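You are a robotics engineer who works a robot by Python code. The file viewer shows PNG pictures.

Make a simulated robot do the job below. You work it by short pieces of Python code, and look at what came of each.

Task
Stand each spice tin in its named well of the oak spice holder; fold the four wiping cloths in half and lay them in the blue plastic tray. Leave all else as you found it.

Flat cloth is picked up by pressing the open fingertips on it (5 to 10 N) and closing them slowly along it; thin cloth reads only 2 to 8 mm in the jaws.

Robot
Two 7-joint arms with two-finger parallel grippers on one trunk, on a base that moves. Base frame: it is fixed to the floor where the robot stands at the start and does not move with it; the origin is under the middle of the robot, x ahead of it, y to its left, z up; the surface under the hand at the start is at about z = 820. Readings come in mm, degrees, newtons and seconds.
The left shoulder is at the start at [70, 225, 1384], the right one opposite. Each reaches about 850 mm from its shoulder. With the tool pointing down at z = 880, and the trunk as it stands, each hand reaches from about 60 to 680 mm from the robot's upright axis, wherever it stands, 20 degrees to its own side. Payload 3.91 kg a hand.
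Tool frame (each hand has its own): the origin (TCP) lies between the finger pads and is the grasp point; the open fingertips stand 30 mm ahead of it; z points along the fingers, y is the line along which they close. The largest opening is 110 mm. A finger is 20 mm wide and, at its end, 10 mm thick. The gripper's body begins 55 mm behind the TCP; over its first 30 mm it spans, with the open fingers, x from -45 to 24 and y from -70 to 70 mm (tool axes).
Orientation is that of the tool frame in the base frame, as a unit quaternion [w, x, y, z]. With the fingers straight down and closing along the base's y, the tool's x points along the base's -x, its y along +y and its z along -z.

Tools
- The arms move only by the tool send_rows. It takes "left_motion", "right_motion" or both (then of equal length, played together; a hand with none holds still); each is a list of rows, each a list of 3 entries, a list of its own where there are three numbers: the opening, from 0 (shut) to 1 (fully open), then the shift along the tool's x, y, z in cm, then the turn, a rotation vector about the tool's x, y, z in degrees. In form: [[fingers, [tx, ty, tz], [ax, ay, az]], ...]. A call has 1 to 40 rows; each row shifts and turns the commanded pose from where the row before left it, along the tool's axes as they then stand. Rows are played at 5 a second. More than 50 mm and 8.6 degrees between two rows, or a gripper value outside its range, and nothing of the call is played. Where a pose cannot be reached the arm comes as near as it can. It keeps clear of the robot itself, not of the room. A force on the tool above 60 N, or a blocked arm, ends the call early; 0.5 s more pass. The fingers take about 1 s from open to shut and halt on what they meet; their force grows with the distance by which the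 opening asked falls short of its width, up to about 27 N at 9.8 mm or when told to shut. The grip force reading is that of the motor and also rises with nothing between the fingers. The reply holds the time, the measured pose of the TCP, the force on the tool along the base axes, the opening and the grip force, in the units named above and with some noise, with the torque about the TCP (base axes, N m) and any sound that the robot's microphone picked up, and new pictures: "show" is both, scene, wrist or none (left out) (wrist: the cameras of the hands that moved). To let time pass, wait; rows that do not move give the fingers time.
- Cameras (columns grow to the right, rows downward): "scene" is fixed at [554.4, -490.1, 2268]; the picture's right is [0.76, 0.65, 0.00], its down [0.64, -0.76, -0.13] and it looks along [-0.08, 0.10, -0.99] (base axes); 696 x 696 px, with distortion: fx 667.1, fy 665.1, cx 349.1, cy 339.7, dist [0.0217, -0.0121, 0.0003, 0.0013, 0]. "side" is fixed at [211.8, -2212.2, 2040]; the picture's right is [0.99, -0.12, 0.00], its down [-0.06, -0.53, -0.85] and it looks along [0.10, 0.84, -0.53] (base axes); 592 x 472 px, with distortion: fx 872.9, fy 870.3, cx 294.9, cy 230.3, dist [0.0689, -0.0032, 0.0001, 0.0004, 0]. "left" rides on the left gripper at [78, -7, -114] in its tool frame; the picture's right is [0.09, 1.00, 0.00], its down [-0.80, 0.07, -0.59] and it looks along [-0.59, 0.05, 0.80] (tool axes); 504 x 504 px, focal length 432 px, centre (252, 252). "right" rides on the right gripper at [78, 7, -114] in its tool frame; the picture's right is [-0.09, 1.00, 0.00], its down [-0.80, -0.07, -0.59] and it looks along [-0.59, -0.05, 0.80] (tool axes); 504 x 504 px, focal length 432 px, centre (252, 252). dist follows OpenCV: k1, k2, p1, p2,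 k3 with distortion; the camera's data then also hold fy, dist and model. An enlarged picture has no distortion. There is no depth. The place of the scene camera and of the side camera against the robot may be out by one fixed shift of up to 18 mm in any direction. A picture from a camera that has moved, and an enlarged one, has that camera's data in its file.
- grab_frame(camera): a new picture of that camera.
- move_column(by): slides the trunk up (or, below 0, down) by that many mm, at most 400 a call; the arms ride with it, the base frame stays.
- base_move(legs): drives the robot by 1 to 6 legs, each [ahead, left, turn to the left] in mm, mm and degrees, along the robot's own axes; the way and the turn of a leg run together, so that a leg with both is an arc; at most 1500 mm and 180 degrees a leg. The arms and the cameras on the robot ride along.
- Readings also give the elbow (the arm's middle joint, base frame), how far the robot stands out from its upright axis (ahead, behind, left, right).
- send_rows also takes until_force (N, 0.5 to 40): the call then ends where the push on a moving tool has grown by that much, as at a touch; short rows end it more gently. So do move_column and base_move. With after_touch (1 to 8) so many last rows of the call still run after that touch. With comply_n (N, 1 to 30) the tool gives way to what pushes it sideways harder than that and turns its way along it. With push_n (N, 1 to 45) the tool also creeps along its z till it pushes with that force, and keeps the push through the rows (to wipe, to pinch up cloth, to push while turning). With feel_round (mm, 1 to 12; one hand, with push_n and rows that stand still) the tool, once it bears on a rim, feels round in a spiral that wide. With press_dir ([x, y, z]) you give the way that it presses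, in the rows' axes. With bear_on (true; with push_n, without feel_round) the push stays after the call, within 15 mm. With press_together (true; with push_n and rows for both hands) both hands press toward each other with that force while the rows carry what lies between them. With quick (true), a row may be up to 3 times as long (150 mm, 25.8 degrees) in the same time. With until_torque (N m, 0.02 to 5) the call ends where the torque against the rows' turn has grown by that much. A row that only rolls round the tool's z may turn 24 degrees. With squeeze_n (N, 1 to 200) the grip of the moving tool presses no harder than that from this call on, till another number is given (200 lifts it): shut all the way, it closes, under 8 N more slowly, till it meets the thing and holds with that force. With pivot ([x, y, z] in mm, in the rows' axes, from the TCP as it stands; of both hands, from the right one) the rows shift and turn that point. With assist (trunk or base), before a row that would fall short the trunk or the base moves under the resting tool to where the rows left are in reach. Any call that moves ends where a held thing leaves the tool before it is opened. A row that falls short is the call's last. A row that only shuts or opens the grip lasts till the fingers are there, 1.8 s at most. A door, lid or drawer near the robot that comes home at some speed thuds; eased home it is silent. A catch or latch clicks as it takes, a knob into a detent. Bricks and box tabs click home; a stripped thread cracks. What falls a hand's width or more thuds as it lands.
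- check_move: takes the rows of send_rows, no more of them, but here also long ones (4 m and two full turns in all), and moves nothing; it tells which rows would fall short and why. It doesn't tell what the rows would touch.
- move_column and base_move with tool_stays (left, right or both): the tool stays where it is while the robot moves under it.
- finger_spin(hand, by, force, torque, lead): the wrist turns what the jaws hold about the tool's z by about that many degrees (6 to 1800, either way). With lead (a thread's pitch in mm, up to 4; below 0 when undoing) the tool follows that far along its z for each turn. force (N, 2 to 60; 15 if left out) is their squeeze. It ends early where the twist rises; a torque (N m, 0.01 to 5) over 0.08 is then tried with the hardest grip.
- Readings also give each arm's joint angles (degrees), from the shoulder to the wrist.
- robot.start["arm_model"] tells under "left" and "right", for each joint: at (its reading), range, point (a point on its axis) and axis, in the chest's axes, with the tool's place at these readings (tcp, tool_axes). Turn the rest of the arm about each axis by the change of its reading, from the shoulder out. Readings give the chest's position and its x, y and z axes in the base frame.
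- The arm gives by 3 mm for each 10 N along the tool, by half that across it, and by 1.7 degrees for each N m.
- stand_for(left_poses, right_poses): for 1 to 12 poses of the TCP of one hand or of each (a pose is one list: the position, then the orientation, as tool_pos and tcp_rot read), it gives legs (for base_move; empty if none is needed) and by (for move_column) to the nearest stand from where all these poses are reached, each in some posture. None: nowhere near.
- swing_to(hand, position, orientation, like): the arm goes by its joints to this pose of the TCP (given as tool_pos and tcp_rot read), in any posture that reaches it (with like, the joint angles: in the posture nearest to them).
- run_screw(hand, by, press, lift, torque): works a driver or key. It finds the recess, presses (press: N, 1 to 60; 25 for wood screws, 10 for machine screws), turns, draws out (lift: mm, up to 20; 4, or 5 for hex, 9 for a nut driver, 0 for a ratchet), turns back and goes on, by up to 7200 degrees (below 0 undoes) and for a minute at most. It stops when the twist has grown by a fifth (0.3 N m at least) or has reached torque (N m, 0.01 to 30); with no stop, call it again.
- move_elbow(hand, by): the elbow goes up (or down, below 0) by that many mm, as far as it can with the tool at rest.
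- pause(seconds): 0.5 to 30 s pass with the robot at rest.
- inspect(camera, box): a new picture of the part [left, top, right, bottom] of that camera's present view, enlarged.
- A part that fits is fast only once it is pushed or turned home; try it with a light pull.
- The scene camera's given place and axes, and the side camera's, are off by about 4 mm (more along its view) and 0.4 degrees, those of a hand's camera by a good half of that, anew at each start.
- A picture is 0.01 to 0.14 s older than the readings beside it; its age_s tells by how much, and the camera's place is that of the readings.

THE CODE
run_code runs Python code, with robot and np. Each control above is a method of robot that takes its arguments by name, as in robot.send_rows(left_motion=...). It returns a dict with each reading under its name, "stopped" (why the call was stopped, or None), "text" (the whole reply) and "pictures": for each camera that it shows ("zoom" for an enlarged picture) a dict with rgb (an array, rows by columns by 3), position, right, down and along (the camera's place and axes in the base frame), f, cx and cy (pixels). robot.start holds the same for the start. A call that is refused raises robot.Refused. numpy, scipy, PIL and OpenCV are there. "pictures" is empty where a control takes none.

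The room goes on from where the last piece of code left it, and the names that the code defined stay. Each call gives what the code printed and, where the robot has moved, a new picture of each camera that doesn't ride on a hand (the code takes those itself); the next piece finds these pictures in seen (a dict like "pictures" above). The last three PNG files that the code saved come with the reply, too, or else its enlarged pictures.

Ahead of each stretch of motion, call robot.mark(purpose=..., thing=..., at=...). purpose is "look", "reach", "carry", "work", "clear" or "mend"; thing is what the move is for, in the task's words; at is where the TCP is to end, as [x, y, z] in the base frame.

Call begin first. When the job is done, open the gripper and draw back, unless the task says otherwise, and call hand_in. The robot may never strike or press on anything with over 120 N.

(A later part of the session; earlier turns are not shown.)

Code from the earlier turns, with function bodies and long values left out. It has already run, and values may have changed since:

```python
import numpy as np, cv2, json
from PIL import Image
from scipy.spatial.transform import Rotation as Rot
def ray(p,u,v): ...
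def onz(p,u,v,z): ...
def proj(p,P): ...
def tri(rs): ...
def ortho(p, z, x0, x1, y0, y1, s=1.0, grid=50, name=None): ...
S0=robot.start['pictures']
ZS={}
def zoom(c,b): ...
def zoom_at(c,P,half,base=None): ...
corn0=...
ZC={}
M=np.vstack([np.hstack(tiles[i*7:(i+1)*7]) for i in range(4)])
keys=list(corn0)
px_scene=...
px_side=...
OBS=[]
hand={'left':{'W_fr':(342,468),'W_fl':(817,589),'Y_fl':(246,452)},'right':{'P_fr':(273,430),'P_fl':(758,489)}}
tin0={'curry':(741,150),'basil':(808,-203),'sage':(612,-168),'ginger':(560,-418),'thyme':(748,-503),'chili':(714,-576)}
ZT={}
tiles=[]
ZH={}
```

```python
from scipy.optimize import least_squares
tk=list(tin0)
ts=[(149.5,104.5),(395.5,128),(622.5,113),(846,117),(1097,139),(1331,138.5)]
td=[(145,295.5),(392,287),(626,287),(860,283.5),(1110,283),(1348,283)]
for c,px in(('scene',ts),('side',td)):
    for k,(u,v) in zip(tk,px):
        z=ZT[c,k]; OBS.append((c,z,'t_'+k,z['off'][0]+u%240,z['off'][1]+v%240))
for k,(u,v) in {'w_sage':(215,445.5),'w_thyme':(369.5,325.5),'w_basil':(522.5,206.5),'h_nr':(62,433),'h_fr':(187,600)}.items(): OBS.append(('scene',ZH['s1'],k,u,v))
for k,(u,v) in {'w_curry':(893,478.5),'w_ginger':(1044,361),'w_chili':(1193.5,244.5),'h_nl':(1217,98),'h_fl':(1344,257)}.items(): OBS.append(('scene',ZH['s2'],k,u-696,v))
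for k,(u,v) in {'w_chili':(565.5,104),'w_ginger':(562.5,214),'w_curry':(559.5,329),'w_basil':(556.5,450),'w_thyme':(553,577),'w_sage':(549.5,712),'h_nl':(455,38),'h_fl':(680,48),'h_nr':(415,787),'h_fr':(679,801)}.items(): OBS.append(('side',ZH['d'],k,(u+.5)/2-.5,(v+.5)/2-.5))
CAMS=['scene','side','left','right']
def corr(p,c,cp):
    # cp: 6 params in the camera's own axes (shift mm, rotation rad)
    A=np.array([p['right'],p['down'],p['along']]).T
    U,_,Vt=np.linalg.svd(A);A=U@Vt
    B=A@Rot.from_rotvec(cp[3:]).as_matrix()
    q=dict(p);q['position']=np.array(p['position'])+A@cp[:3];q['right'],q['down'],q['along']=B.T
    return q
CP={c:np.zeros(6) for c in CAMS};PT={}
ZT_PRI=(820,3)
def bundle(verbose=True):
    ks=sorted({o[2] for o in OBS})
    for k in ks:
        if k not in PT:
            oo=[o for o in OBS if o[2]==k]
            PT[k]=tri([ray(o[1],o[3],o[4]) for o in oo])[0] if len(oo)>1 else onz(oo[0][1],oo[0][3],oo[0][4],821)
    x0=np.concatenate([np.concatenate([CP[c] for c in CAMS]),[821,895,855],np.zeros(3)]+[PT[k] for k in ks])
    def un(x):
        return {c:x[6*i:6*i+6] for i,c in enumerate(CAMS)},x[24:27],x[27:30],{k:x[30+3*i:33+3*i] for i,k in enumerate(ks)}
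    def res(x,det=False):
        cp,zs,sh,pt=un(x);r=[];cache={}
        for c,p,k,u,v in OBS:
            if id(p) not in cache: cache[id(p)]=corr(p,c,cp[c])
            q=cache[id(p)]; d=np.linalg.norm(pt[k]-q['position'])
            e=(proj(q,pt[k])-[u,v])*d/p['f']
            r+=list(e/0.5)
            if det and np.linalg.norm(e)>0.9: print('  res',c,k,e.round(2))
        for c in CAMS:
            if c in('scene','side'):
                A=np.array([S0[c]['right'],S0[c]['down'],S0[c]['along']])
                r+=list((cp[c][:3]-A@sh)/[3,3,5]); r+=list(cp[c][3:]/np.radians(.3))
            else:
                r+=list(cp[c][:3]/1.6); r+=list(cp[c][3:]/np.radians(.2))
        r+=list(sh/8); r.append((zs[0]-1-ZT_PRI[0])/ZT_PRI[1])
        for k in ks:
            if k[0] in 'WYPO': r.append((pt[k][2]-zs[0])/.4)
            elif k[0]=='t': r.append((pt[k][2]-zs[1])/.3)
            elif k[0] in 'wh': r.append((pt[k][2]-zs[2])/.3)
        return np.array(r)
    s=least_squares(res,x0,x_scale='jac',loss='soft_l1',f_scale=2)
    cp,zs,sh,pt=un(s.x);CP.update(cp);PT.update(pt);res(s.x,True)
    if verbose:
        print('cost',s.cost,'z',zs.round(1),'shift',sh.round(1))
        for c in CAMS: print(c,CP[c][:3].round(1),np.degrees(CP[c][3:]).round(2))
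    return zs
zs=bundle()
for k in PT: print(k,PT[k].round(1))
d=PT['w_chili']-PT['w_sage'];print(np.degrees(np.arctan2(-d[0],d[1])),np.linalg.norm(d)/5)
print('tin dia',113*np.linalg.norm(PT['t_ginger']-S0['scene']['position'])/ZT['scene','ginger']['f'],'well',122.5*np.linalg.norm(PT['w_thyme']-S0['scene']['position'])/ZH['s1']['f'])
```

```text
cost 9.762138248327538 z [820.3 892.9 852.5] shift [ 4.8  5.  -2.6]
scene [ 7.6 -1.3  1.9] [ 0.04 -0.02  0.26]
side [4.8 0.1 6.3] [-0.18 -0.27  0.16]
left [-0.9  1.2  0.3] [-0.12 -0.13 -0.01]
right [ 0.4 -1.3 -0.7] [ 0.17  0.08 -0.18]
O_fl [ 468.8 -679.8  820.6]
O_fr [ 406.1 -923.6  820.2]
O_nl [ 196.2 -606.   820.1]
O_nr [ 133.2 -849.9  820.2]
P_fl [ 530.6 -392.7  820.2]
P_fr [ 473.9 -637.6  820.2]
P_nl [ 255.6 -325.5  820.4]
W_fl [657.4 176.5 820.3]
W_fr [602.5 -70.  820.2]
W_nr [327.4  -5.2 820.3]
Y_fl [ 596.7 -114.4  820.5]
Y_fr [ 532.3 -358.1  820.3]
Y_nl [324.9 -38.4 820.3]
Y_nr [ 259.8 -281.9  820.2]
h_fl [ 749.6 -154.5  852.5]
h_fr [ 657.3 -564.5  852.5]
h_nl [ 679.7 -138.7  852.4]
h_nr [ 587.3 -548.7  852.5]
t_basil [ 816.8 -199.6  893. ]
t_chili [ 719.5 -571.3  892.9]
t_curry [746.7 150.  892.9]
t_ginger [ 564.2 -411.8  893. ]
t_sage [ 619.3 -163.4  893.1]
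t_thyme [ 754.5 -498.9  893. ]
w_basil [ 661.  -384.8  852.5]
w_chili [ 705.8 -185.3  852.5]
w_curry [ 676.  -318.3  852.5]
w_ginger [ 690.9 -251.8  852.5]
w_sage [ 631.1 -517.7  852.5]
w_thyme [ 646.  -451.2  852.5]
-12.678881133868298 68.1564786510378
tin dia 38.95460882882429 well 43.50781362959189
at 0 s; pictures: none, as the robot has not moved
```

```python
TH=np.radians(-12.68)
EU=np.array([np.cos(TH),np.sin(TH),0]);EV=np.array([-np.sin(TH),np.cos(TH),0]);EZ=np.array([0,0,1.])
RT=np.array([EU,EV,EZ]).T
def T2B(p): return RT@np.asarray(p,float)
def B2T(p): return np.asarray(p,float)@RT
def C(p,c): return corr(p,c,CP[c])
for k in PT: print(k,B2T(PT[k]).round(1))
sc=C(S0['scene'],'scene');sd=C(S0['side'],'side')
for n,(u,v) in {'nr':(58,437),'fr':(226,674),'fl':(681,314),'nl':(505,105)}.items(): print('table',n,B2T(onz(sc,u,v,820)).round())
za=C(ZS['a'],'side');zb=C(ZS['b'],'side');zc=C(ZS['c'],'scene')
def onplane(p,u,v,n,d0):
    o,d=ray(p,u,v); return o+d*(d0-o@n)/(d@n)
print('table nr side',B2T(onz(za,346/1.5,527/1.5,820)).round())
for vv in(-850,-830): print('leg',[B2T(onplane(za,u/1.5,v/1.5,EV,vv)).round() for u,v in[(418,570),(476,575)]],B2T(onplane(za,488/1.5,590/1.5,EU,365)).round())
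# tray rim: heights
for z in (855,860,865,870):
    print(z,'side',[B2T(onz(zb,u/1.5,v/1.5,z)).round()[:2].tolist() for u,v in[(182,250),(633,280),(400,70),(400,475)]],'scene',[B2T(onz(zc,u/1.5,v/1.5,z)).round()[:2].tolist() for u,v in[(350,290),(680,743),(830,255),(200,750)]])
# column
print('col',[onplane(za,u/1.5,v/1.5,np.array([0,1.,0]),-70).round() for u,v in[(140,375),(255,368),(90,10),(212,10)]])
print('wall foot',[B2T(onz(sc,u,v,0)).round() for u,v in[(150,688),(190,655)]])
g=(255*(S0['side']['rgb']/255.)**0.55).astype(np.uint8);Image.fromarray(cv2.resize(g,None,fx=2,fy=2,interpolation=cv2.INTER_CUBIC)).save('a.png')
g=(255*(S0['scene']['rgb']/255.)**0.55).astype(np.uint8);Image.fromarray(cv2.resize(g,None,fx=1.5,fy=1.5,interpolation=cv2.INTER_CUBIC)).save('b.png')
```

```text
O_fl [ 606.6 -560.3  820.6]
O_fr [ 598.9 -811.9  820.2]
O_nl [ 324.4 -548.2  820.1]
O_nr [ 316.5 -799.9  820.2]
P_fl [ 603.9 -266.7  820.2]
P_fr [ 602.3 -518.1  820.2]
P_nl [ 320.8 -261.4  820.4]
W_fl [602.6 316.5 820.3]
W_fr [603.2  63.9 820.2]
W_nr [320.6  66.7 820.3]
Y_fl [607.3  19.3 820.5]
Y_fr [ 597.9 -232.5  820.3]
Y_nl [325.4  33.9 820.3]
Y_nr [ 315.4 -217.9  820.2]
h_fl [765.2  13.8 852.5]
h_fr [ 765.2 -406.5  852.5]
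h_nl [693.5  13.9 852.4]
h_nr [ 693.4 -406.4  852.5]
t_basil [840.7 -15.5 893. ]
t_chili [ 827.4 -399.5  892.9]
t_curry [695.6 310.2 892.9]
t_ginger [ 640.9 -277.9  893. ]
t_sage [640.1 -23.5 893.1]
t_thyme [ 845.6 -321.1  893. ]
w_basil [ 729.3 -230.3  852.5]
w_chili [729.3 -25.8 852.5]
w_curry [ 729.4 -162.2  852.5]
w_ginger [729.3 -94.  852.5]
w_sage [ 729.3 -366.6  852.5]
w_thyme [ 729.3 -298.3  852.5]
table nr [ 293. -862.  820.]
table fr [ 900. -859.  820.]
table fl [899. 371. 820.]
table nl [290. 372. 820.]
table nr side [ 291. -869.  820.]
leg [array([ 332., -850.,  766.]), array([ 372., -850.,  765.])] [ 365. -793.  694.]
leg [array([ 326., -830.,  746.]), array([ 367., -830.,  745.])] [ 365. -793.  694.]
855 side [[625.0, -648.0], [864.0, -650.0], [739.0, -473.0], [743.0, -813.0]] scene [[626.0, -657.0], [865.0, -657.0], [741.0, -482.0], [742.0, -821.0]]
860 side [[625.0, -654.0], [864.0, -656.0], [739.0, -479.0], [743.0, -818.0]] scene [[626.0, -656.0], [864.0, -655.0], [741.0, -482.0], [742.0, -820.0]]
865 side [[625.0, -660.0], [863.0, -663.0], [739.0, -486.0], [743.0, -824.0]] scene [[626.0, -655.0], [863.0, -654.0], [740.0, -481.0], [742.0, -818.0]]
870 side [[626.0, -667.0], [862.0, -669.0], [739.0, -493.0], [743.0, -829.0]] scene [[626.0, -654.0], [863.0, -653.0], [740.0, -481.0], [742.0, -816.0]]
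col [array([-178.,  -70.,  268.]), array([-61., -70., 265.]), array([-167.,  -70.,  717.]), array([-54., -70., 708.])]
wall foot [array([  927., -1365.,     0.]), array([  924., -1205.,     0.])]
at 0 s; pictures: a.png, b.png
```

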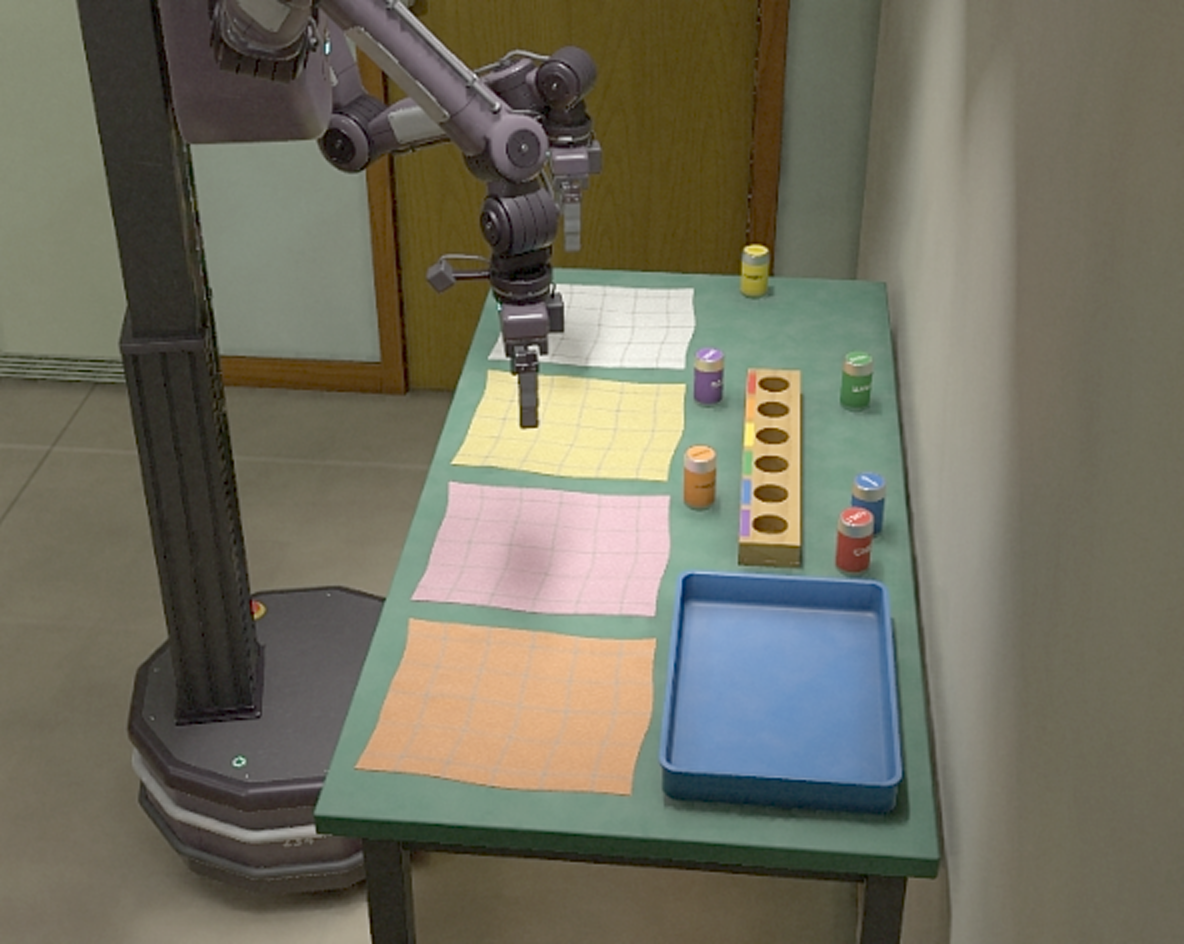

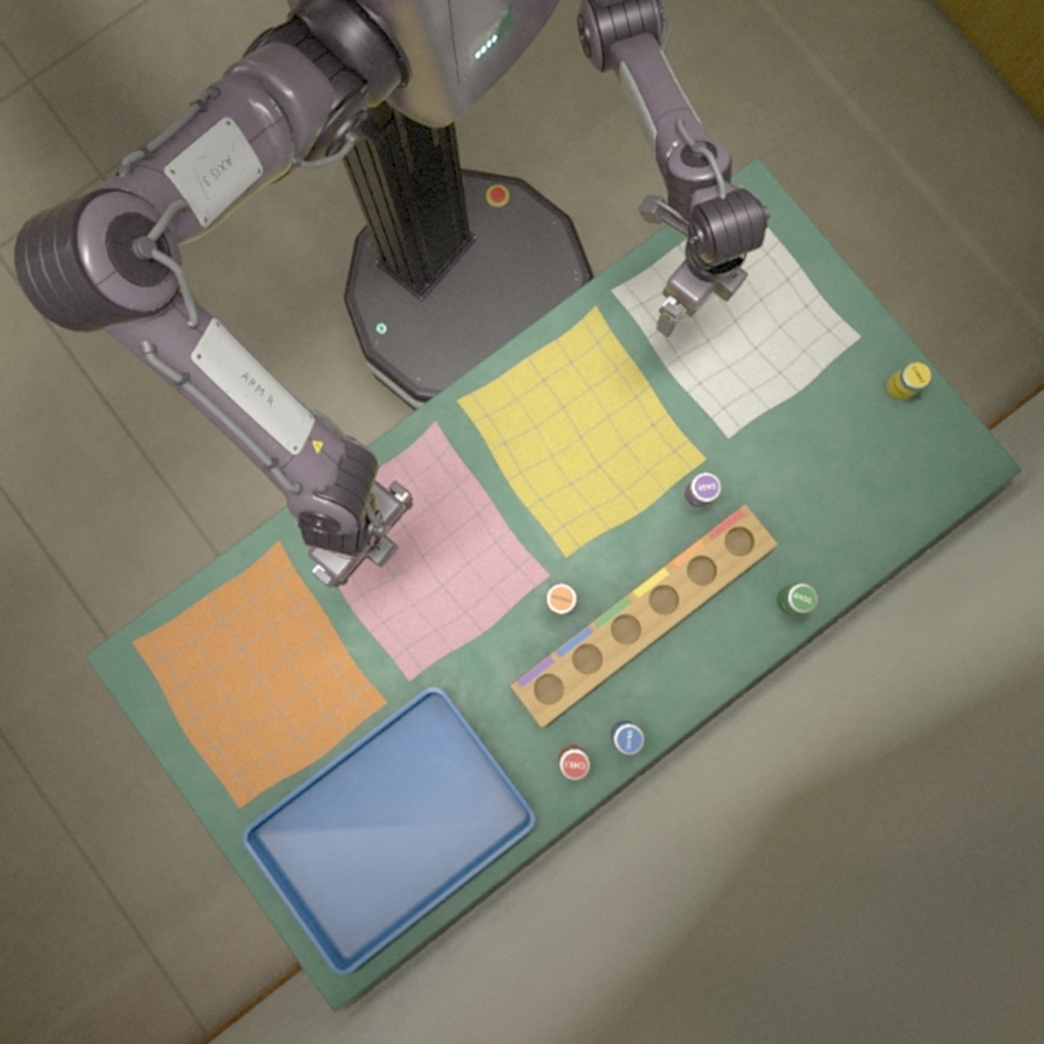

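```python
AM=robot.start['arm_model']
def rotm(a,t):
    x,y,z=a;K=np.array([[0,-z,y],[z,0,-x],[-y,x,0]]);return np.eye(3)+np.sin(t)*K+(1-np.cos(t))*K@K
MOD={h:dict(at=np.array(AM[h]['at']),rng=np.array(AM[h]['range']),pt=np.array(AM[h]['point']),ax=np.array([np.array(a)/np.linalg.norm(a) for a in AM[h]['axis']]),tcp=np.array(AM[h]['tcp']),R=Rot.from_matrix(np.array(AM[h]['tool_axes']).T).as_matrix()) for h in('left','right')}
def fk(h,q):
    m=MOD[h];R=np.eye(3);t=np.zeros(3);P=[];A=[]
    for i in range(7):
        P.append(R@m['pt'][i]+t);A.append(R@m['ax'][i])
        Ri=rotm(m['ax'][i],np.radians(q[i]-m['at'][i]))
        t=t+R@(m['pt'][i]-Ri@m['pt'][i]);R=R@Ri
    return R@m['tcp']+t,R@m['R'],np.array(P),np.array(A)
def ik(h,p,Rd,q0,it=60,center=0.0):
    q=np.array(q0,float);rng=MOD[h]['rng'];mid=rng.mean(1);half=(rng[:,1]-rng[:,0])/2
    for k in range(it):
        x,R,P,A=fk(h,q)
        e=np.r_[p-x,200*Rot.from_matrix(Rd@R.T).as_rotvec()]
        if np.linalg.norm(e)<.2 and (center==0 or k>it*0.6): break
        J=np.vstack([np.cross(A,x-P).T,200*A.T])
        W=np.ones(7)
        for _ in range(2):
            Jw=J*W;Ji=Jw.T@np.linalg.inv(Jw@Jw.T+25*np.eye(6))
            dq=W*(Ji@e)
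            if center and k<it*0.6:
                g=-center*((q-mid)/half)**5
                dq+=W*((np.eye(7)-Ji@Jw)@g)
            qn=q+np.degrees(dq); bad=(qn<rng[:,0])&(q<=rng[:,0]+1e-6)|(qn>rng[:,1])&(q>=rng[:,1]-1e-6)
            if not bad.any():break
            W[bad]=0
        dq*=min(1,0.3/max(np.abs(dq).max(),1e-9))
        q=np.clip(q+np.degrees(dq),rng[:,0],rng[:,1])
    x,R,P,A=fk(h,q)
    e=np.linalg.norm(np.r_[p-x,200*Rot.from_matrix(Rd@R.T).as_rotvec()])
    return q,e,P
RD=np.diag([-1.,1,-1])
def Rz(a): return rotm([0,0,1.],np.radians(a))
def Rtab(yaw=0,lean=0):
    # lean>0: fingers point away from robot (+u)
    return RT@rotm([0,1.,0],np.radians(-lean))@Rz(yaw)@RD
def inchest(stand,pT,R):
    u,v,hd,zc=stand
    Rb=Rz(hd);return Rb.T@(np.array(pT,float)-[u,v,zc])-[4,0,0], Rb.T@RT.T@R
def margin(h,q):
    r=MOD[h]['rng'];return np.minimum(q-r[:,0],r[:,1]-q).min()
Q0={h:np.array(robot.start[h+'_joint angles']) for h in MOD}
def test(stand,h,poses,q=None,center=.2):
    q=Q0[h] if q is None else q
    for n,pT,R in poses:
        p,Rr=inchest(stand,pT,R);q,e,P=ik(h,p,Rr,q,center=center)
        print(f'{h[0]} {n:10s} e={e:5.1f} m={margin(h,q):4.0f}',q.round(),'elb',(P[3]+[0,0,stand[3]]).round())
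    return q
def tp(k,z): p=B2T(PT[k]);p[2]=z;return p
st=(230,-110,0,1383)
test(st,'left',[(k,tp(k,z),Rtab()) for k,z in[('t_curry',890),('w_curry',890),('w_curry',980),('t_basil',890),('t_basil',980),('w_basil',890),('w_basil',980),('t_sage',890),('w_sage',890),('w_sage',980)]])
test(st,'right',[(k,tp(k,z),Rtab()) for k,z in[('t_ginger',890),('w_ginger',890),('t_chili',890),('t_chili',980),('w_chili',890),('w_chili',980),('t_thyme',890),('t_thyme',980),('w_thyme',890),('t_sage',890),('w_sage',890)]]);
```

```text
l t_curry    e=  0.0 m=  24 [ 10.   5.  26.  80.  -4. -91. -23.] elb [ 137.  264. 1093.]
l w_curry    e=  0.0 m=   9 [ 23. -14. -30.  59.   1. -86.  32.] elb [ 195.  143. 1125.]
l w_curry    e=  0.0 m=   9 [  23.  -14.  -32.   73.    6. -100.   28.] elb [ 197.  144. 1126.]
l t_basil    e=  0.0 m=  16 [ 40.  -7. -12.  39. -13. -79.  26.] elb [ 271.  188. 1167.]
l t_basil    e=  0.0 m=  15 [ 37.  -8.  -7.  57. -20. -95.  31.] elb [ 262.  185. 1159.]
l w_basil    e=  0.0 m=   2 [ 36. -21. -34.  39. -25. -78.  63.] elb [ 242.  112. 1169.]
l w_basil    e=  0.0 m=   1 [ 31. -22. -27.  57. -27. -96.  62.] elb [ 224.  107. 1158.]
l t_sage     e=  0.0 m=  22 [ -1.  -1. -15.  93. -31. -93.  46.] elb [  79.  216. 1083.]
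l w_sage     e= 97.8 m=   0 [ 38. -23. -39.  33. -38. -70.  85.] elb [ 247.   99. 1181.]
l w_sage     e=143.8 m=   0 [ 61. -23. -46.  22. -79. -58. 132.] elb [ 309.   97. 1265.]
r t_ginger   e= 92.8 m=   0 [-66. 147.  19. 116. -19.  -2. 157.] elb [ 306. -380. 1471.]
r w_ginger   e=207.8 m=   0 [-66. 147.  28. 113. -11.   1. 159.] elb [ 307. -377. 1473.]
r t_chili    e=125.5 m=   0 [-66. 147.  10.  91.  -8.  13. 148.] elb [ 305. -382. 1470.]
r t_chili    e= 62.8 m=   0 [-66. 147.  22.  86. -27.  19. 146.] elb [ 307. -379. 1472.]
r w_chili    e=248.3 m=   0 [-66. 147.  32. 115. -10.   0. 162.] elb [ 308. -376. 1474.]
r w_chili    e=197.9 m=   0 [-66. 147.  40. 112. -18.   6. 163.] elb [ 308. -374. 1476.]
r t_thyme    e=152.5 m=   0 [-66. 147.  16.  94. -10.  10. 150.] elb [ 306. -380. 1471.]
r t_thyme    e= 92.7 m=   0 [-66. 147.  29.  91. -28.  14. 149.] elb [ 307. -377. 1473.]
r w_thyme    e=112.4 m=   0 [-66. 147.  25. 107. -28.   2. 155.] elb [ 307. -378. 1473.]
r t_sage     e=232.6 m=   0 [-66. 147.  30. 122. -10.  -2. 163.] elb [ 308. -377. 1474.]
r w_sage     e= 87.8 m=   0 [-66. 147.  14. 102. -17.   6. 151.] elb [ 306. -381. 1471.]
at 0 s; pictures: none, as the robot has not moved
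```

```python
for z in(50,150,250,350):
    print(z,[proj(sd,T2B([345,v,z])).round().tolist() for v in(-700,-500,-300,-100)])
z=zoom('side',[160,380,300,472]);g=(255*(z['rgb']/255.)**0.45).astype(np.uint8);Image.fromarray(cv2.resize(g,None,fx=1.5,fy=1.5)).save('a.png')
seed=np.array([10,5,0,80,-4,-91,0.])
for st in[(260,-140,0,1383),(270,-150,0,1340)]:
    print(st)
    test(st,'left',[(k,tp(k,z),Rtab()) for k,z in[('t_curry',890),('t_curry',980),('w_curry',890),('w_curry',980),('t_basil',890),('t_basil',980),('w_basil',890),('w_basil',980)]])
    test(st,'right',[(k,tp(k,z),Rtab()) for k,z in[('t_ginger',890),('w_ginger',890),('t_chili',890),('t_chili',980),('w_chili',890),('w_chili',980),('t_thyme',890),('t_thyme',980),('w_thyme',890),('t_sage',890),('t_sage',980),('w_sage',890)]],q=seed);
```

```text
50 [[219.0, 584.0], [231.0, 520.0], [242.0, 465.0], [252.0, 417.0]]
150 [[217.0, 558.0], [230.0, 495.0], [241.0, 441.0], [251.0, 393.0]]
250 [[215.0, 532.0], [228.0, 469.0], [240.0, 415.0], [250.0, 369.0]]
350 [[212.0, 504.0], [227.0, 442.0], [239.0, 389.0], [249.0, 343.0]]
(260, -140, 0, 1383)
l t_curry    e=  0.0 m=  23 [  8.   5.  31.  82.  -3. -92. -29.] elb [ 123.  263. 1090.]
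l t_curry    e=  0.0 m=   9 [   9.    6.   30.   95.    3. -106.  -33.] elb [ 129.  270. 1092.]
l w_curry    e=  0.0 m=  13 [ 15. -10. -32.  71.   8. -89.  25.] elb [ 159.  166. 1104.]
l w_curry    e=  0.0 m=  11 [  17.   -8.  -35.   84.   15. -104.   22.] elb [ 171.  172. 1107.]
l t_basil    e=  0.0 m=  18 [ 29.  -5. -10.  56.  -0. -85.  12.] elb [ 227.  196. 1131.]
l t_basil    e=  0.0 m=  15 [  28.   -5.  -11.   71.    2. -100.   10.] elb [ 226.  196. 1130.]
l w_basil    e=  0.0 m=   7 [ 22. -16. -35.  59.  -3. -86.  41.] elb [ 187.  134. 1124.]
l w_basil    e=  0.0 m=   7 [  22.  -16.  -37.   74.    4. -100.   35.] elb [ 186.  133. 1124.]
r t_ginger   e=  0.0 m=  23 [-11.   3. -16. 103.   5. -92.  11.] elb [  30. -234. 1086.]
r w_ginger   e=  0.0 m=  12 [ 17. -11. -32.  69.   2. -89.  32.] elb [ 166. -153. 1109.]
r t_chili    e=  0.0 m=  26 [ 24.   3.   5.  62. -17. -87.  11.] elb [ 208. -242. 1120.]
r t_chili    e=  0.0 m=  14 [  25.    1.    8.   76.  -14. -101.    6.] elb [ 209. -228. 1120.]
r w_chili    e=  0.0 m=   5 [ 25. -18. -35.  55. -13. -84.  52.] elb [ 200. -121. 1134.]
r w_chili    e=  0.0 m=   4 [ 23. -19. -35.  70.  -5. -99.  44.] elb [ 191. -116. 1132.]
r t_thyme    e=  0.0 m=  24 [ 30.   1.  -3.  55. -23. -84.  26.] elb [ 233. -224. 1134.]
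r t_thyme    e=  0.0 m=  15 [  29.   -3.    2.   70.  -23. -100.   22.] elb [ 229. -206. 1132.]
r w_thyme    e=  0.0 m=  22 [  5.  -1.  -4.  87. -23. -92.  27.] elb [ 114. -214. 1087.]
r t_sage     e=  0.0 m=  12 [ 11. -11. -45.  74.  -9. -90.  55.] elb [ 135. -150. 1100.]
r t_sage     e=  0.0 m=  11 [  12.  -12.  -48.   87.    5. -104.   44.] elb [ 139. -147. 1102.]
r w_sage     e=  0.0 m=  23 [  3.  -0.   1.  89.  -3. -92.   2.] elb [ 105. -222. 1086.]
(270, -150, 0, 1340)
l t_curry    e=  0.0 m=  16 [  7.   5.  32.  90.   2. -99. -35.] elb [ 120.  265. 1046.]
l t_curry    e=  0.0 m=   3 [   9.    8.   30.  100.    6. -112.  -37.] elb [ 132.  281. 1051.]
l w_curry    e=  0.0 m=  16 [ 14.  -7. -34.  81.  14. -97.  21.] elb [ 152.  178. 1056.]
l w_curry    e=  0.0 m=   4 [  18.   -6.  -37.   92.   18. -111.   20.] elb [ 176.  184. 1064.]
l t_basil    e=  0.0 m=  18 [ 26.  -5. -12.  67.  11. -93.   2.] elb [ 213.  198. 1079.]
l t_basil    e=  0.0 m=   8 [  28.   -3.  -15.   78.   15. -107.   -0.] elb [ 226.  207. 1086.]
l w_basil    e=  0.0 m=   9 [ 19. -14. -39.  71.  16. -94.  26.] elb [ 173.  141. 1073.]
l w_basil    e=  0.0 m=   7 [  23.  -13.  -42.   81.   20. -108.   24.] elb [ 194.  146. 1081.]
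r t_ginger   e=  0.0 m=  16 [-11.   5. -20. 111.   9. -99.  12.] elb [  28. -244. 1043.]
r w_ginger   e=  0.0 m=  12 [ 16. -11. -36.  76.  10. -96.  27.] elb [ 163. -153. 1065.]
r t_chili    e=  0.0 m=  20 [ 21.   1.   3.  74.  -1. -95.  -3.] elb [ 194. -229. 1069.]
r t_chili    e=  0.0 m=   7 [  24.    2.    1.   84.    6. -108.   -7.] elb [ 206. -235. 1075.]
r w_chili    e=  0.0 m=   4 [ 22. -19. -39.  64.   6. -92.  37.] elb [ 185. -114. 1087.]
r w_chili    e=  0.0 m=   4 [  25.  -19.  -42.   75.   15. -106.   31.] elb [ 198. -114. 1093.]
r t_thyme    e=  0.0 m=  20 [ 25.  -3.  -6.  68.   5. -93.   2.] elb [ 213. -206. 1079.]
r t_thyme    e=  0.0 m=   8 [  28.   -1.   -9.   79.   10. -107.   -1.] elb [ 224. -212. 1086.]
r w_thyme    e=  0.0 m=  16 [  4.   1. -15.  95.  16. -99.  -0.] elb [ 107. -224. 1043.]
r t_sage     e=  0.0 m=  11 [ 11. -12. -53.  80.  19. -97.  35.] elb [ 136. -146. 1058.]
r t_sage     e=  0.0 m=   4 [  16.  -12.  -54.   91.   19. -111.   37.] elb [ 159. -145. 1065.]
r w_sage     e=  0.0 m=  15 [   3.    2.   -6.   97.   18. -100.  -11.] elb [ 100. -233. 1042.]
at 0 s; pictures: a.png
```

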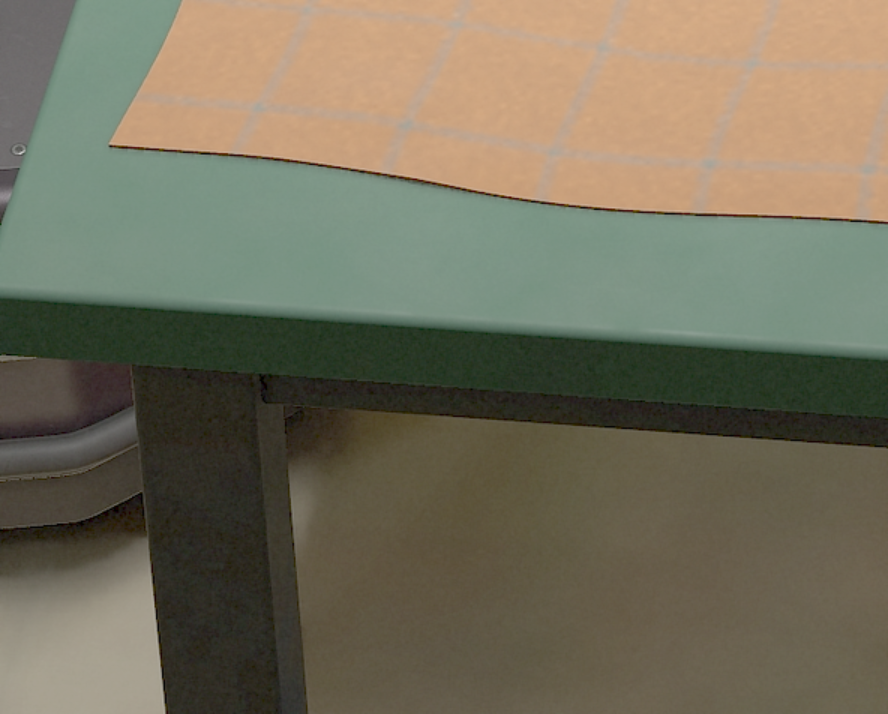

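```python
ST=dict(robot.start)
def upd(r):
    for k,v in r.items():
        if k not in('pictures',): ST[k]=v
    return r
def legs_to(u,v,hd=0):
    x,y,h=ST['robot x, y, heading'];tgt=T2B([u,v,0])[:2];dh=np.degrees(TH)+hd-h
    d=(Rz(-h)[:2,:2])@(tgt-[x,y]);t=np.radians(dh)
    if abs(t)>1e-3:
        V=np.array([[np.sin(t),-(1-np.cos(t))],[1-np.cos(t),np.sin(t)]])/t;d=np.linalg.solve(V,d)
    return [[float(round(d[0],1)),float(round(d[1],1)),float(round(dh,2))]]
def q2R(q): w,x,y,z=q;return Rot.from_quat([x,y,z,w]).as_matrix()
def R2q(R): x,y,z,w=Rot.from_matrix(R).as_quat();return [float(w),float(x),float(y),float(z)]
def pose(h): return np.array(ST[h+'_tool_pos'],float),q2R(ST[h+'_tcp_rot'])
def brief():
    x,y,hd=ST['robot x, y, heading']
    print('t',ST['clock'],'stopped',ST.get('stopped'),'base',B2T([x,y,0])[:2].round(1),round(hd-np.degrees(TH),2),'chest z',ST['chest position'][2])
    for h in('left','right'):
        p,R=pose(h);rv=np.degrees(Rot.from_matrix(RT.T@R@RD.T).as_rotvec())
        print(' ',h,'uvz',B2T(p).round(1),'rot',rv.round(1),'open',ST[h+'_opening'],'grip',ST[h+'_grasp_force'],'F',ST[h+'_ft_force'],'q',ST[h+'_joint angles'])
L=legs_to(255,-145);print(L)
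robot.mark(purpose='reach',thing='spice tins',at=(PT['t_curry']).round().tolist())
r=upd(robot.base_move(legs=L));print(r['text']);brief()
for c in ('left','right'):
    g=robot.grab_frame(camera=c)['pictures'][c];globals()['G1'+c]=g
    Image.fromarray(g['rgb']).resize((1008,1008),Image.LANCZOS).save(f'{c}.png')
```

```text
[[238.0, -174.0, -12.38]]
clock: 2.2
left_tool_pos: [643.7, -294.5, 1045.5]
left_tcp_rot: [-0.001, 0.109, 0.994, 0.0]
left_ft_force: [0.0, 1.2, -2.5]
left_ft_torque: [-0.09, -0.09, 0.08]
left_opening: 110.2
left_grasp_force: 0.1
left_joint angles: [14.1, -7.1, -32.3, 99.6, 3.7, -115.3, 29.6]
left_elbow: [407.0, -56.0, 1100.0]
right_tool_pos: [433.6, -765.0, 1077.8]
right_tcp_rot: [0.0, 0.109, 0.994, 0.0]
right_ft_force: [-0.3, -1.0, -0.9]
right_ft_torque: [0.22, 0.17, -0.07]
right_opening: 110.2
right_grasp_force: 0.0
right_joint angles: [-14.8, 127.8, -28.8, 110.5, -35.6, 20.3, 115.9]
right_elbow: [242.0, -680.0, 1550.0]
trunk travel left (down, up): [-879.0, 61.0]
robot x, y, heading: [215.0, -196.3, -12.6]
stands out: [490.0, 260.0, 280.0, 580.0]
chest position: [215.9, -196.2, 1383.5]
chest axes: [[0.9763, -0.2164, -0.0014], [0.2164, 0.9763, 0.0006], [0.0012, -0.0009, 1.0]]
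t 2.2 stopped None base [ 252.8 -144.3] 0.08 chest z 1383.5
  left uvz [ 692.6 -146.  1045.5] rot [-0.   0.1  0.2] open 110.2 grip 0.1 F [0.0, 1.2, -2.5] q [14.1, -7.1, -32.3, 99.6, 3.7, -115.3, 29.6]
  right uvz [ 590.9 -651.2 1077.8] rot [0.  0.  0.2] open 110.2 grip 0.0 F [-0.3, -1.0, -0.9] q [-14.8, 127.8, -28.8, 110.5, -35.6, 20.3, 115.9]
at 2 s; pictures: scene, side, left.png, right.png
```

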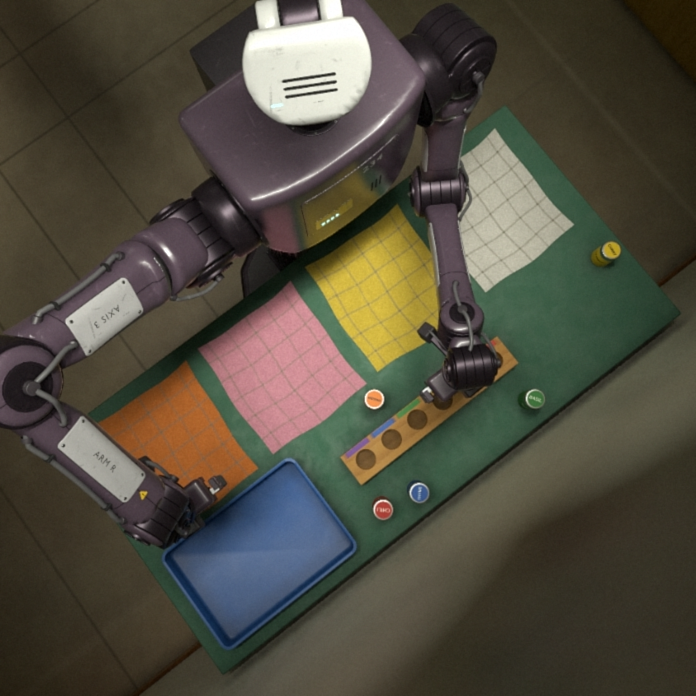

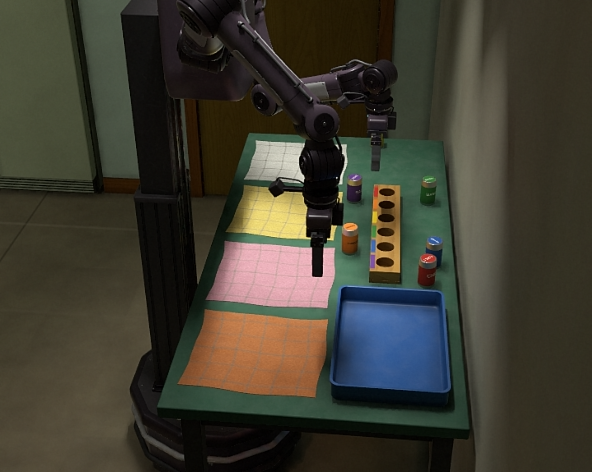

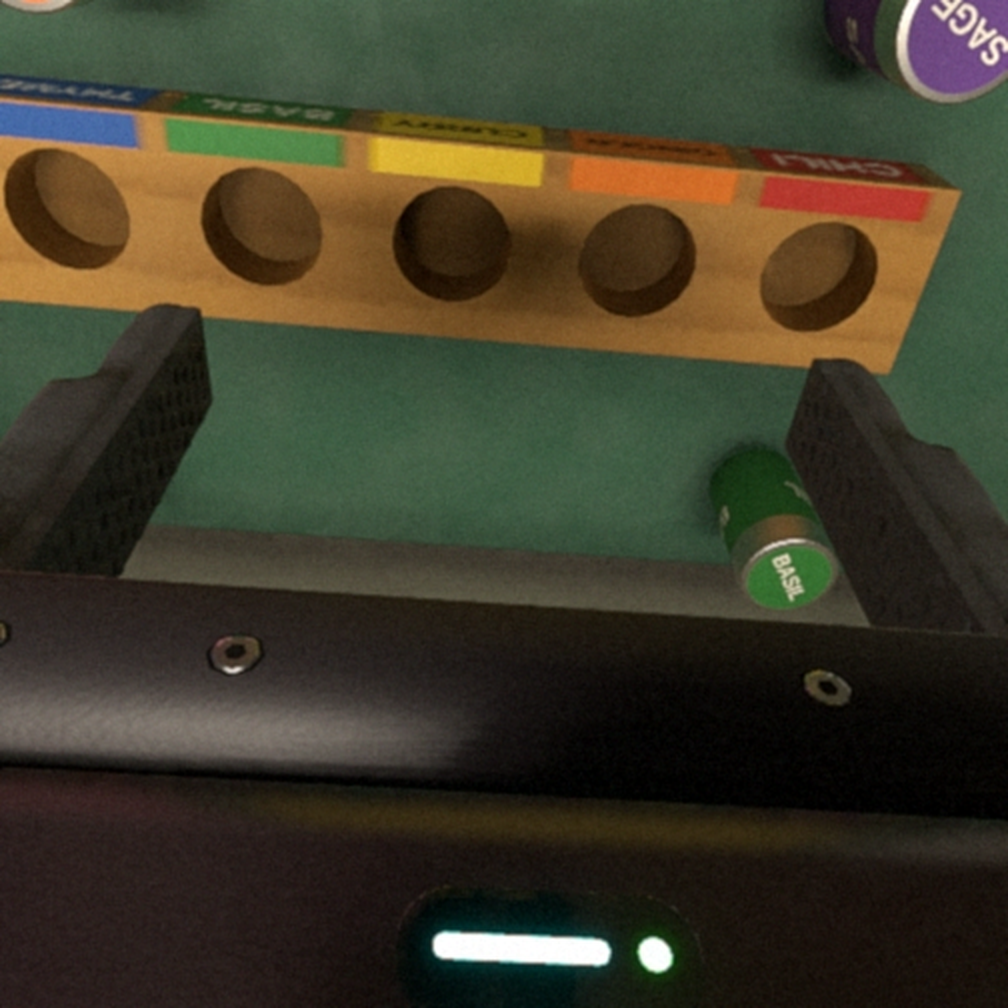

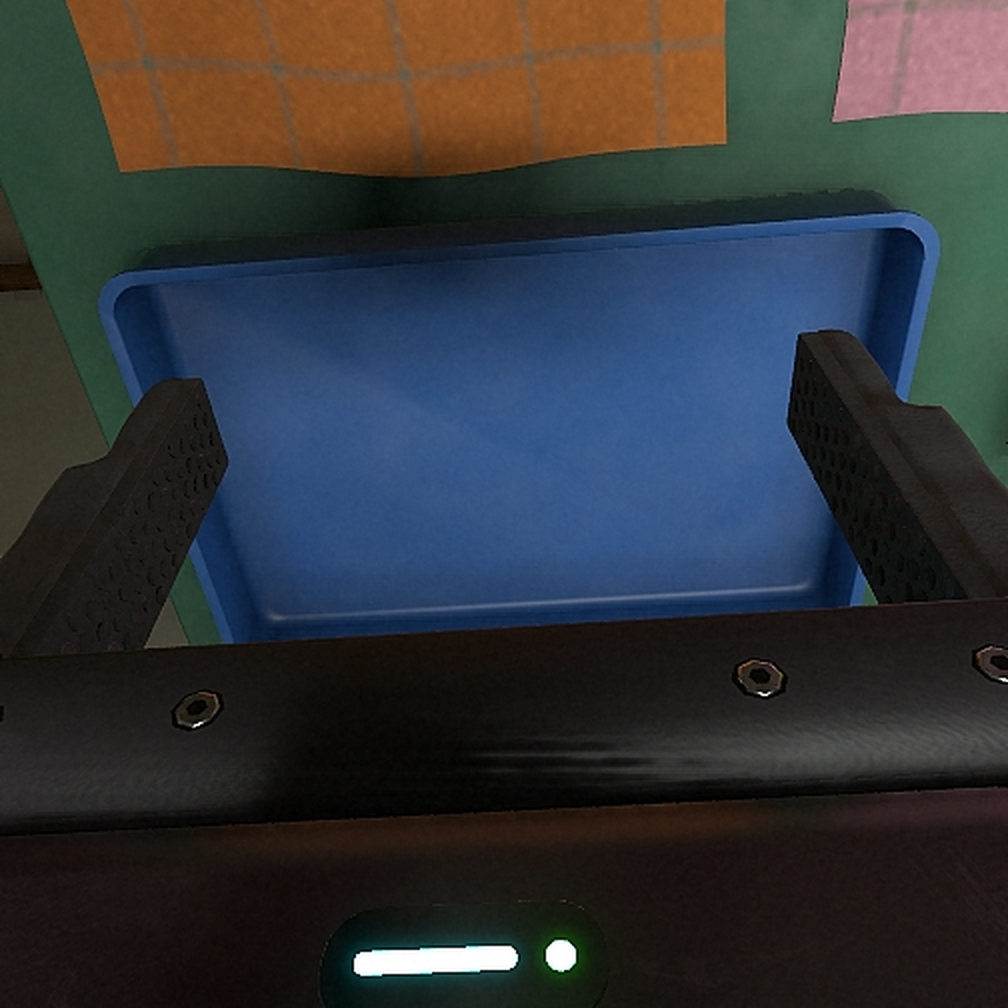

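```python
def orthoT(p,z,u0,u1,v0,v1,s=1.0,grid=0,name=None):
    us=u1-np.arange(int((u1-u0)*s))/s; vs=v1-np.arange(int((v1-v0)*s))/s
    U,V=np.meshgrid(us,vs,indexing='ij')
    P=np.stack([U,V,np.full_like(U,z)],-1)@RT.T
    uv=proj(p,P).astype(np.float32)
    uv[((P-p['position'])@p['along'])<=1]=-100
    im=cv2.remap(p['rgb'],uv[...,0],uv[...,1],cv2.INTER_CUBIC).copy()
    if grid:
        ov=im.copy()
        for x in range(int(np.ceil(u0/grid))*grid,int(u1),grid):
            r=int(round((u1-x)*s)); cv2.line(ov,(0,r),(im.shape[1],r),(255,255,255),1)
        for y in range(int(np.ceil(v0/grid))*grid,int(v1),grid):
            c=int(round((v1-y)*s)); cv2.line(ov,(c,0),(c,im.shape[0]),(255,255,255),1)
        im=cv2.addWeighted(ov,.25,im,.75,0)
        for x in range(int(np.ceil(u0/grid))*grid,int(u1),grid): cv2.putText(im,str(x),(2,int((u1-x)*s)-2),0,.4,(255,255,255),1)
        for y in range(int(np.ceil(v0/grid))*grid,int(v1),grid): cv2.putText(im,str(y),(int((v1-y)*s)+2,12),0,.4,(255,255,255),1)
    if name: Image.fromarray(im).save(name)
    return im
def fitcircle(p,P0,r0,rr=2.5,search=6):
    # circle in plane z=P0[2] by colour-edge strength; returns centre (base), radius
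    img=cv2.GaussianBlur(p['rgb'].astype(np.float32),(0,0),.7);img=np.log(img+12)
    a=np.linspace(0,2*np.pi,72,endpoint=False);D=np.stack([np.cos(a),np.sin(a),0*a],-1)
    def score(x):
        c=np.array([P0[0]+x[0],P0[1]+x[1],P0[2]])
        uv=proj(p,np.stack([c+(x[2]-.7)*D,c+(x[2]+.7)*D])).astype(np.float32)
        s=cv2.remap(img,uv[...,0],uv[...,1],cv2.INTER_LINEAR,borderMode=cv2.BORDER_REPLICATE)
        return -np.sqrt(np.linalg.norm(s[0]-s[1],axis=-1)).mean()
    best=min(((score([dx,dy,r]),dx,dy,r) for dx in np.arange(-search,search+.1,.75) for dy in np.arange(-search,search+.1,.75) for r in np.arange(r0-rr,r0+rr+.1,.75)))
    from scipy.optimize import minimize
    x0=np.array(best[1:]);s=minimize(score,x0,method='Nelder-Mead',options=dict(initial_simplex=np.vstack([x0,x0+.5*np.eye(3)]),xatol=.02))
    return np.array([P0[0]+s.x[0],P0[1]+s.x[1],P0[2]]),s.x[2],-s.fun
def addcirc(c,g,k,r0,rr=1.5,add=True,search=6):
    q=C(g,c);P,r,sc_=fitcircle(q,PT[k],r0,rr,search)
    print(c,k,'d',B2T(P-PT[k])[:2].round(1),'r',round(r,2),'score',round(sc_,2))
    if add: u,v=proj(q,P);OBS.append((c,g,k,u,v))
    return P,r
for k in['w_thyme','w_basil','w_curry','w_ginger','w_chili']: addcirc('left',G1left,k,21.7)
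for k,(u,v) in{'h_nl':(961,190),'h_fl':(890,374),'t_basil':(789,575)}.items():
    u,v=(u+.5)/2-.5,(v+.5)/2-.5;print(k,B2T(onz(C(G1left,'left'),u,v,PT[k][2])-PT[k]).round(1));OBS.append(('left',G1left,k,u,v))
for k,(u,v) in{'O_fr':(120,172),'O_fl':(727,144),'P_fr':(832,123)}.items():
    u,v=(u+.5)/2-.5,(v+.5)/2-.5;print(k,B2T(onz(C(G1right,'right'),u,v,PT[k][2])-PT[k]).round(1));OBS.append(('right',G1right,k,u,v))
bundle()
for k in PT:
    if k[0] in 'tw': print(k,B2T(PT[k]).round(1))
```

```text
left w_thyme d [-1.2  0.4] r 21.12 score 0.96
left w_basil d [-1.2  0.3] r 21.09 score 0.95
left w_curry d [-1.1  0.1] r 21.04 score 0.99
left w_ginger d [-1.1 -0.5] r 21.09 score 0.93
left w_chili d [-1.  -0.7] r 21.01 score 0.95
h_nl [-1.1 -0.5  0. ]
h_fl [-0.9  0.3  0. ]
t_basil [-2.9 -0.9  0. ]
O_fr [-0.8  0.1  0. ]
O_fl [ 0.9 -0.4  0. ]
P_fr [ 0.6 -0.9  0. ]
cost 16.037070754782334 z [819.6 891.7 851.5] shift [ 2.3  6.5 -4. ]
scene [ 7.  -4.1  3. ] [-0.04  0.    0.35]
side [1.7 1.2 8.3] [-0.16 -0.21  0.24]
left [-0.8  1.7  0.7] [-0.03 -0.13  0.07]
right [ 0.6 -2.1 -1.8] [ 0.24  0.14 -0.23]
t_basil [840.  -15.3 891.7]
t_chili [ 826.3 -399.4  891.7]
t_curry [695.7 310.6 891.7]
t_ginger [ 640.  -277.5  891.8]
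t_sage [639.7 -23.  891.9]
t_thyme [ 844.7 -321.   891.8]
w_basil [ 728.5 -230.   851.4]
w_chili [728.9 -25.7 851.5]
w_curry [ 728.7 -161.9  851.4]
w_ginger [728.8 -93.9 851.4]
w_sage [ 728.3 -366.4  851.5]
w_thyme [ 728.4 -298.1  851.5]
at 2 s; pictures: none, as the robot has not moved
```

```python
for h,g,pts in(('left',G1left,[(200,309),(212,402),(814,360),(786,441)]),('right',G1right,[(203,379),(228,461),(798,334),(788,424)])):
    p,R=pose(h);q=C(g,h)
    for (u,v) in pts:
        o,d=ray(q,(u+.5)/2-.5,(v+.5)/2-.5);ot=R.T@(o-p);dt=R.T@d
        print(h,(ot+dt*(30-ot[2])/dt[2]).round(1))
from scipy.interpolate import PchipInterpolator
from scipy.spatial.transform import Slerp
def roundpath(W,rad=40):
    W=[np.array(w,float) for w in W];out=[W[0]]
    for i in range(1,len(W)-1):
        a,b,c=W[i-1],W[i],W[i+1];r=rad[i-1] if hasattr(rad,'__len__') else rad
        la,lc=np.linalg.norm(a-b),np.linalg.norm(c-b)
        ra=min(r,la*(1 if i==1 else .5));rc=min(r,lc*(1 if i==len(W)-2 else .5))
        p0=b+(a-b)/max(la,1e-6)*ra;p1=b+(c-b)/max(lc,1e-6)*rc
        for t in np.linspace(0,1,12): out.append((1-t)**2*p0+2*t*(1-t)*b+t*t*p1)
    out.append(W[-1]);out=np.array(out)
    s=np.r_[0,np.cumsum(np.linalg.norm(np.diff(out,axis=0),axis=1))]
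    return out,s
def ease(n,k=2):
    w=np.minimum(np.minimum((np.arange(n)+1)/(k+.5),(n-np.arange(n))/(k+.5)),1);return np.cumsum(w)/w.sum()
def plan(h,W,R1=None,op=None,rad=40,step=44,n=None,rspan=(0,1),ospan=(0,1),op0=None):
    # W: waypoints in table axes. returns list of (open, pos base, R)
    p0,R0=pose(h);R1=R0 if R1 is None else R1
    pts,s=roundpath([p0]+[T2B(w) for w in W],rad)
    rv=Rot.from_matrix(R0.T@R1).as_rotvec();ang=np.degrees(np.linalg.norm(rv))
    o0=OP[h] if op0 is None else op0;o1=o0 if op is None else op
    def sub(f,sp): return np.clip((f-sp[0])/(sp[1]-sp[0]),0,1)
    if n is None:
        n=2
        while True:
            f=ease(n);df=np.diff(np.r_[0,f]).max()
            if df*s[-1]<=step and df*ang/(rspan[1]-rspan[0])<=8.2: break
            n+=1
    out=[]
    for f in ease(n):
        P=np.array([np.interp(f*s[-1],s,pts[:,i]) for i in range(3)])
        out.append((o0+(o1-o0)*sub(f,ospan),P,R0@Rot.from_rotvec(rv*sub(f,rspan)).as_matrix()))
    return out
def torows(h,seq):
    p,R=pose(h);rows=[]
    for o,P,Rn in seq:
        rows.append([float(round(o,4)),[float(round(x,4)) for x in R.T@(P-p)/10],[float(round(x,4)) for x in np.degrees(Rot.from_matrix(R.T@Rn).as_rotvec())]])
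        p,R=P,Rn
    return rows
OP={'left':1.0,'right':1.0}
def run(seqs,show='none',**kw):
    a={h+'_motion':torows(h,s) for h,s in seqs.items()}
    r=upd(robot.send_rows(show=show,**a,**kw))
    for h,s in seqs.items(): OP[h]=s[-1][0]
    extra=[l for l in r['text'].split('\n') if not any(l.startswith(k) for k in('clock','left_','right_','trunk travel','robot x','stands out','chest'))]
    if extra: print('>>',extra)
    return r
def chk(seqs):
    r=robot.check_move(**{h+'_motion':torows(h,s) for h,s in seqs.items()});print(r['text'])
def both(fl,fr):
    n=max(len(fl(None)),len(fr(None)));return {'left':fl(n),'right':fr(n)}
def snap(h,name=None,scale=2):
    g=robot.grab_frame(camera=h)['pictures'][h]
    if name: Image.fromarray(g['rgb']).resize((504*scale,504*scale),Image.LANCZOS).save(name)
    return g
s=plan('left',[tp('t_basil',985)*[1,1,0]+[0,0,985],tp('t_basil',945)],Rtab(),op=.58);print(len(s));chk({'left':s})
s=plan('right',[[640,-278,1000],[640,-278,945]],Rtab(),op=.58);print(len(s));chk({'right':s})
```

```text
left [  8.2 -54.8  30. ]
left [-10.7 -54.9  30. ]
left [ 7.8 56.5 30. ]
left [-9.9 56.3 30. ]
right [  9.9 -55.   30. ]
right [ -8.6 -55.4  30. ]
right [ 9.9 55.3 30. ]
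right [-9.2 55.5 30. ]
7
left hand would fall short: row 1, 2, 3, 4, 5 (row 1: the arm would meet the robot's body; short by 17.0 mm and 0.0 degrees; another posture of the arm reaches the last pose; with assist the robot looks for a place from which the rows are in reach)
12
right hand would fall short: row 10, 11, 12 (row 10: joint 1, 2 at its end (1 is at the shoulder); short by 41.0 mm and 0.0 degrees; another posture of the arm reaches the last pose; with assist the robot looks for a place from which the rows are in reach)
at 2 s; pictures: scene, side
```

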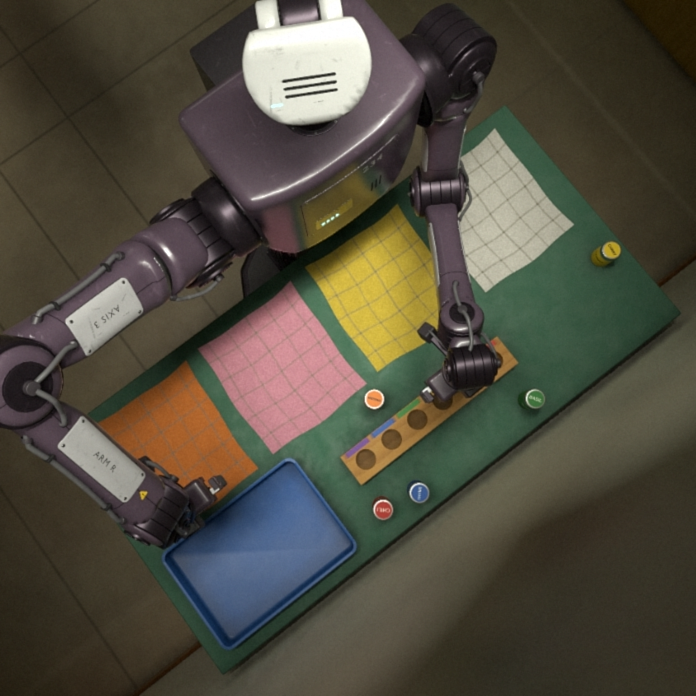

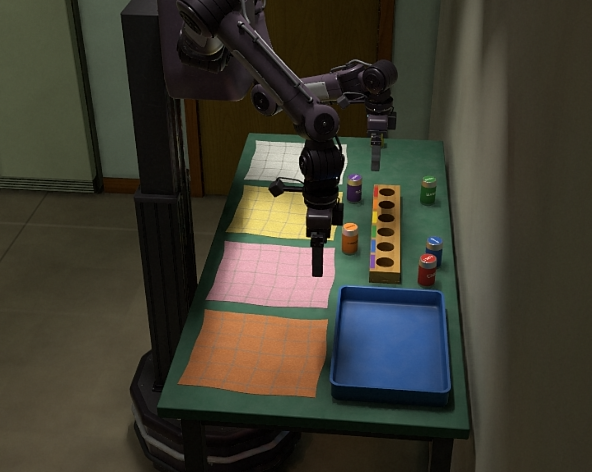

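```python
def chain(h,pts):
    s=[(0.6,T2B(p[:3]),Rtab(*p[3:])) for p in pts];print(h,pts);chk({h:s})
def tw(k,z,*a): return [round(x) for x in tp(k,z)]+list(a)
chain('left',[tw('t_curry',985),tw('t_curry',886),tw('t_curry',985),tw('w_curry',985),tw('w_curry',892),tw('w_curry',960),tw('t_basil',960),tw('t_basil',886),tw('t_basil',985),tw('w_basil',985),tw('w_basil',892)])
chain('left',[[693,-50,1020],tw('t_basil',960),tw('t_basil',886),tw('t_basil',985),tw('w_basil',985),tw('w_basil',892)])
def sf(h,pts):
    r=robot.stand_for(**{h+'_poses':[T2B(p[:3]).round(1).tolist()+R2q(Rtab(*p[3:])) for p in pts]});print(r['text'])
sf('left',[tw('t_curry',985),tw('t_curry',886),tw('w_curry',985),tw('w_curry',892),tw('t_basil',886),tw('t_basil',985),tw('w_basil',985),tw('w_basil',892)])
sf('right',[tw(k,z) for k in('t_sage','w_sage','t_chili','w_chili','t_thyme','w_ginger') for z in(886,985)])
```

```text
left [[696, 311, 985], [696, 311, 886], [696, 311, 985], [729, -162, 985], [729, -162, 892], [729, -162, 960], [840, -15, 960], [840, -15, 886], [840, -15, 985], [729, -230, 985], [729, -230, 892]]
left hand would fall short: row 1, 2, 3, 4, 5, 6, 7, 9, 10, 11 (row 1: the arm would meet the robot's body; short by 449.0 mm and 0.0 degrees; another posture of the arm reaches the last pose; with assist the robot looks for a place from which the rows are in reach)
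left [[693, -50, 1020], [840, -15, 960], [840, -15, 886], [840, -15, 985], [729, -230, 985], [729, -230, 892]]
left hand would fall short: row 1, 2, 3, 4, 5, 6 (row 1: the arm would meet the robot's body; short by 99.0 mm and 0.0 degrees; another posture of the arm reaches the last pose; with assist the robot looks for a place from which the rows are in reach)
legs: [[75.0, -75.0, 0.0]]
by: 0.0
legs: [[0.0, 75.0, 0.0], [0.0, 0.0, 30.0]]
by: 0.0
at 2 s; pictures: scene, side
```

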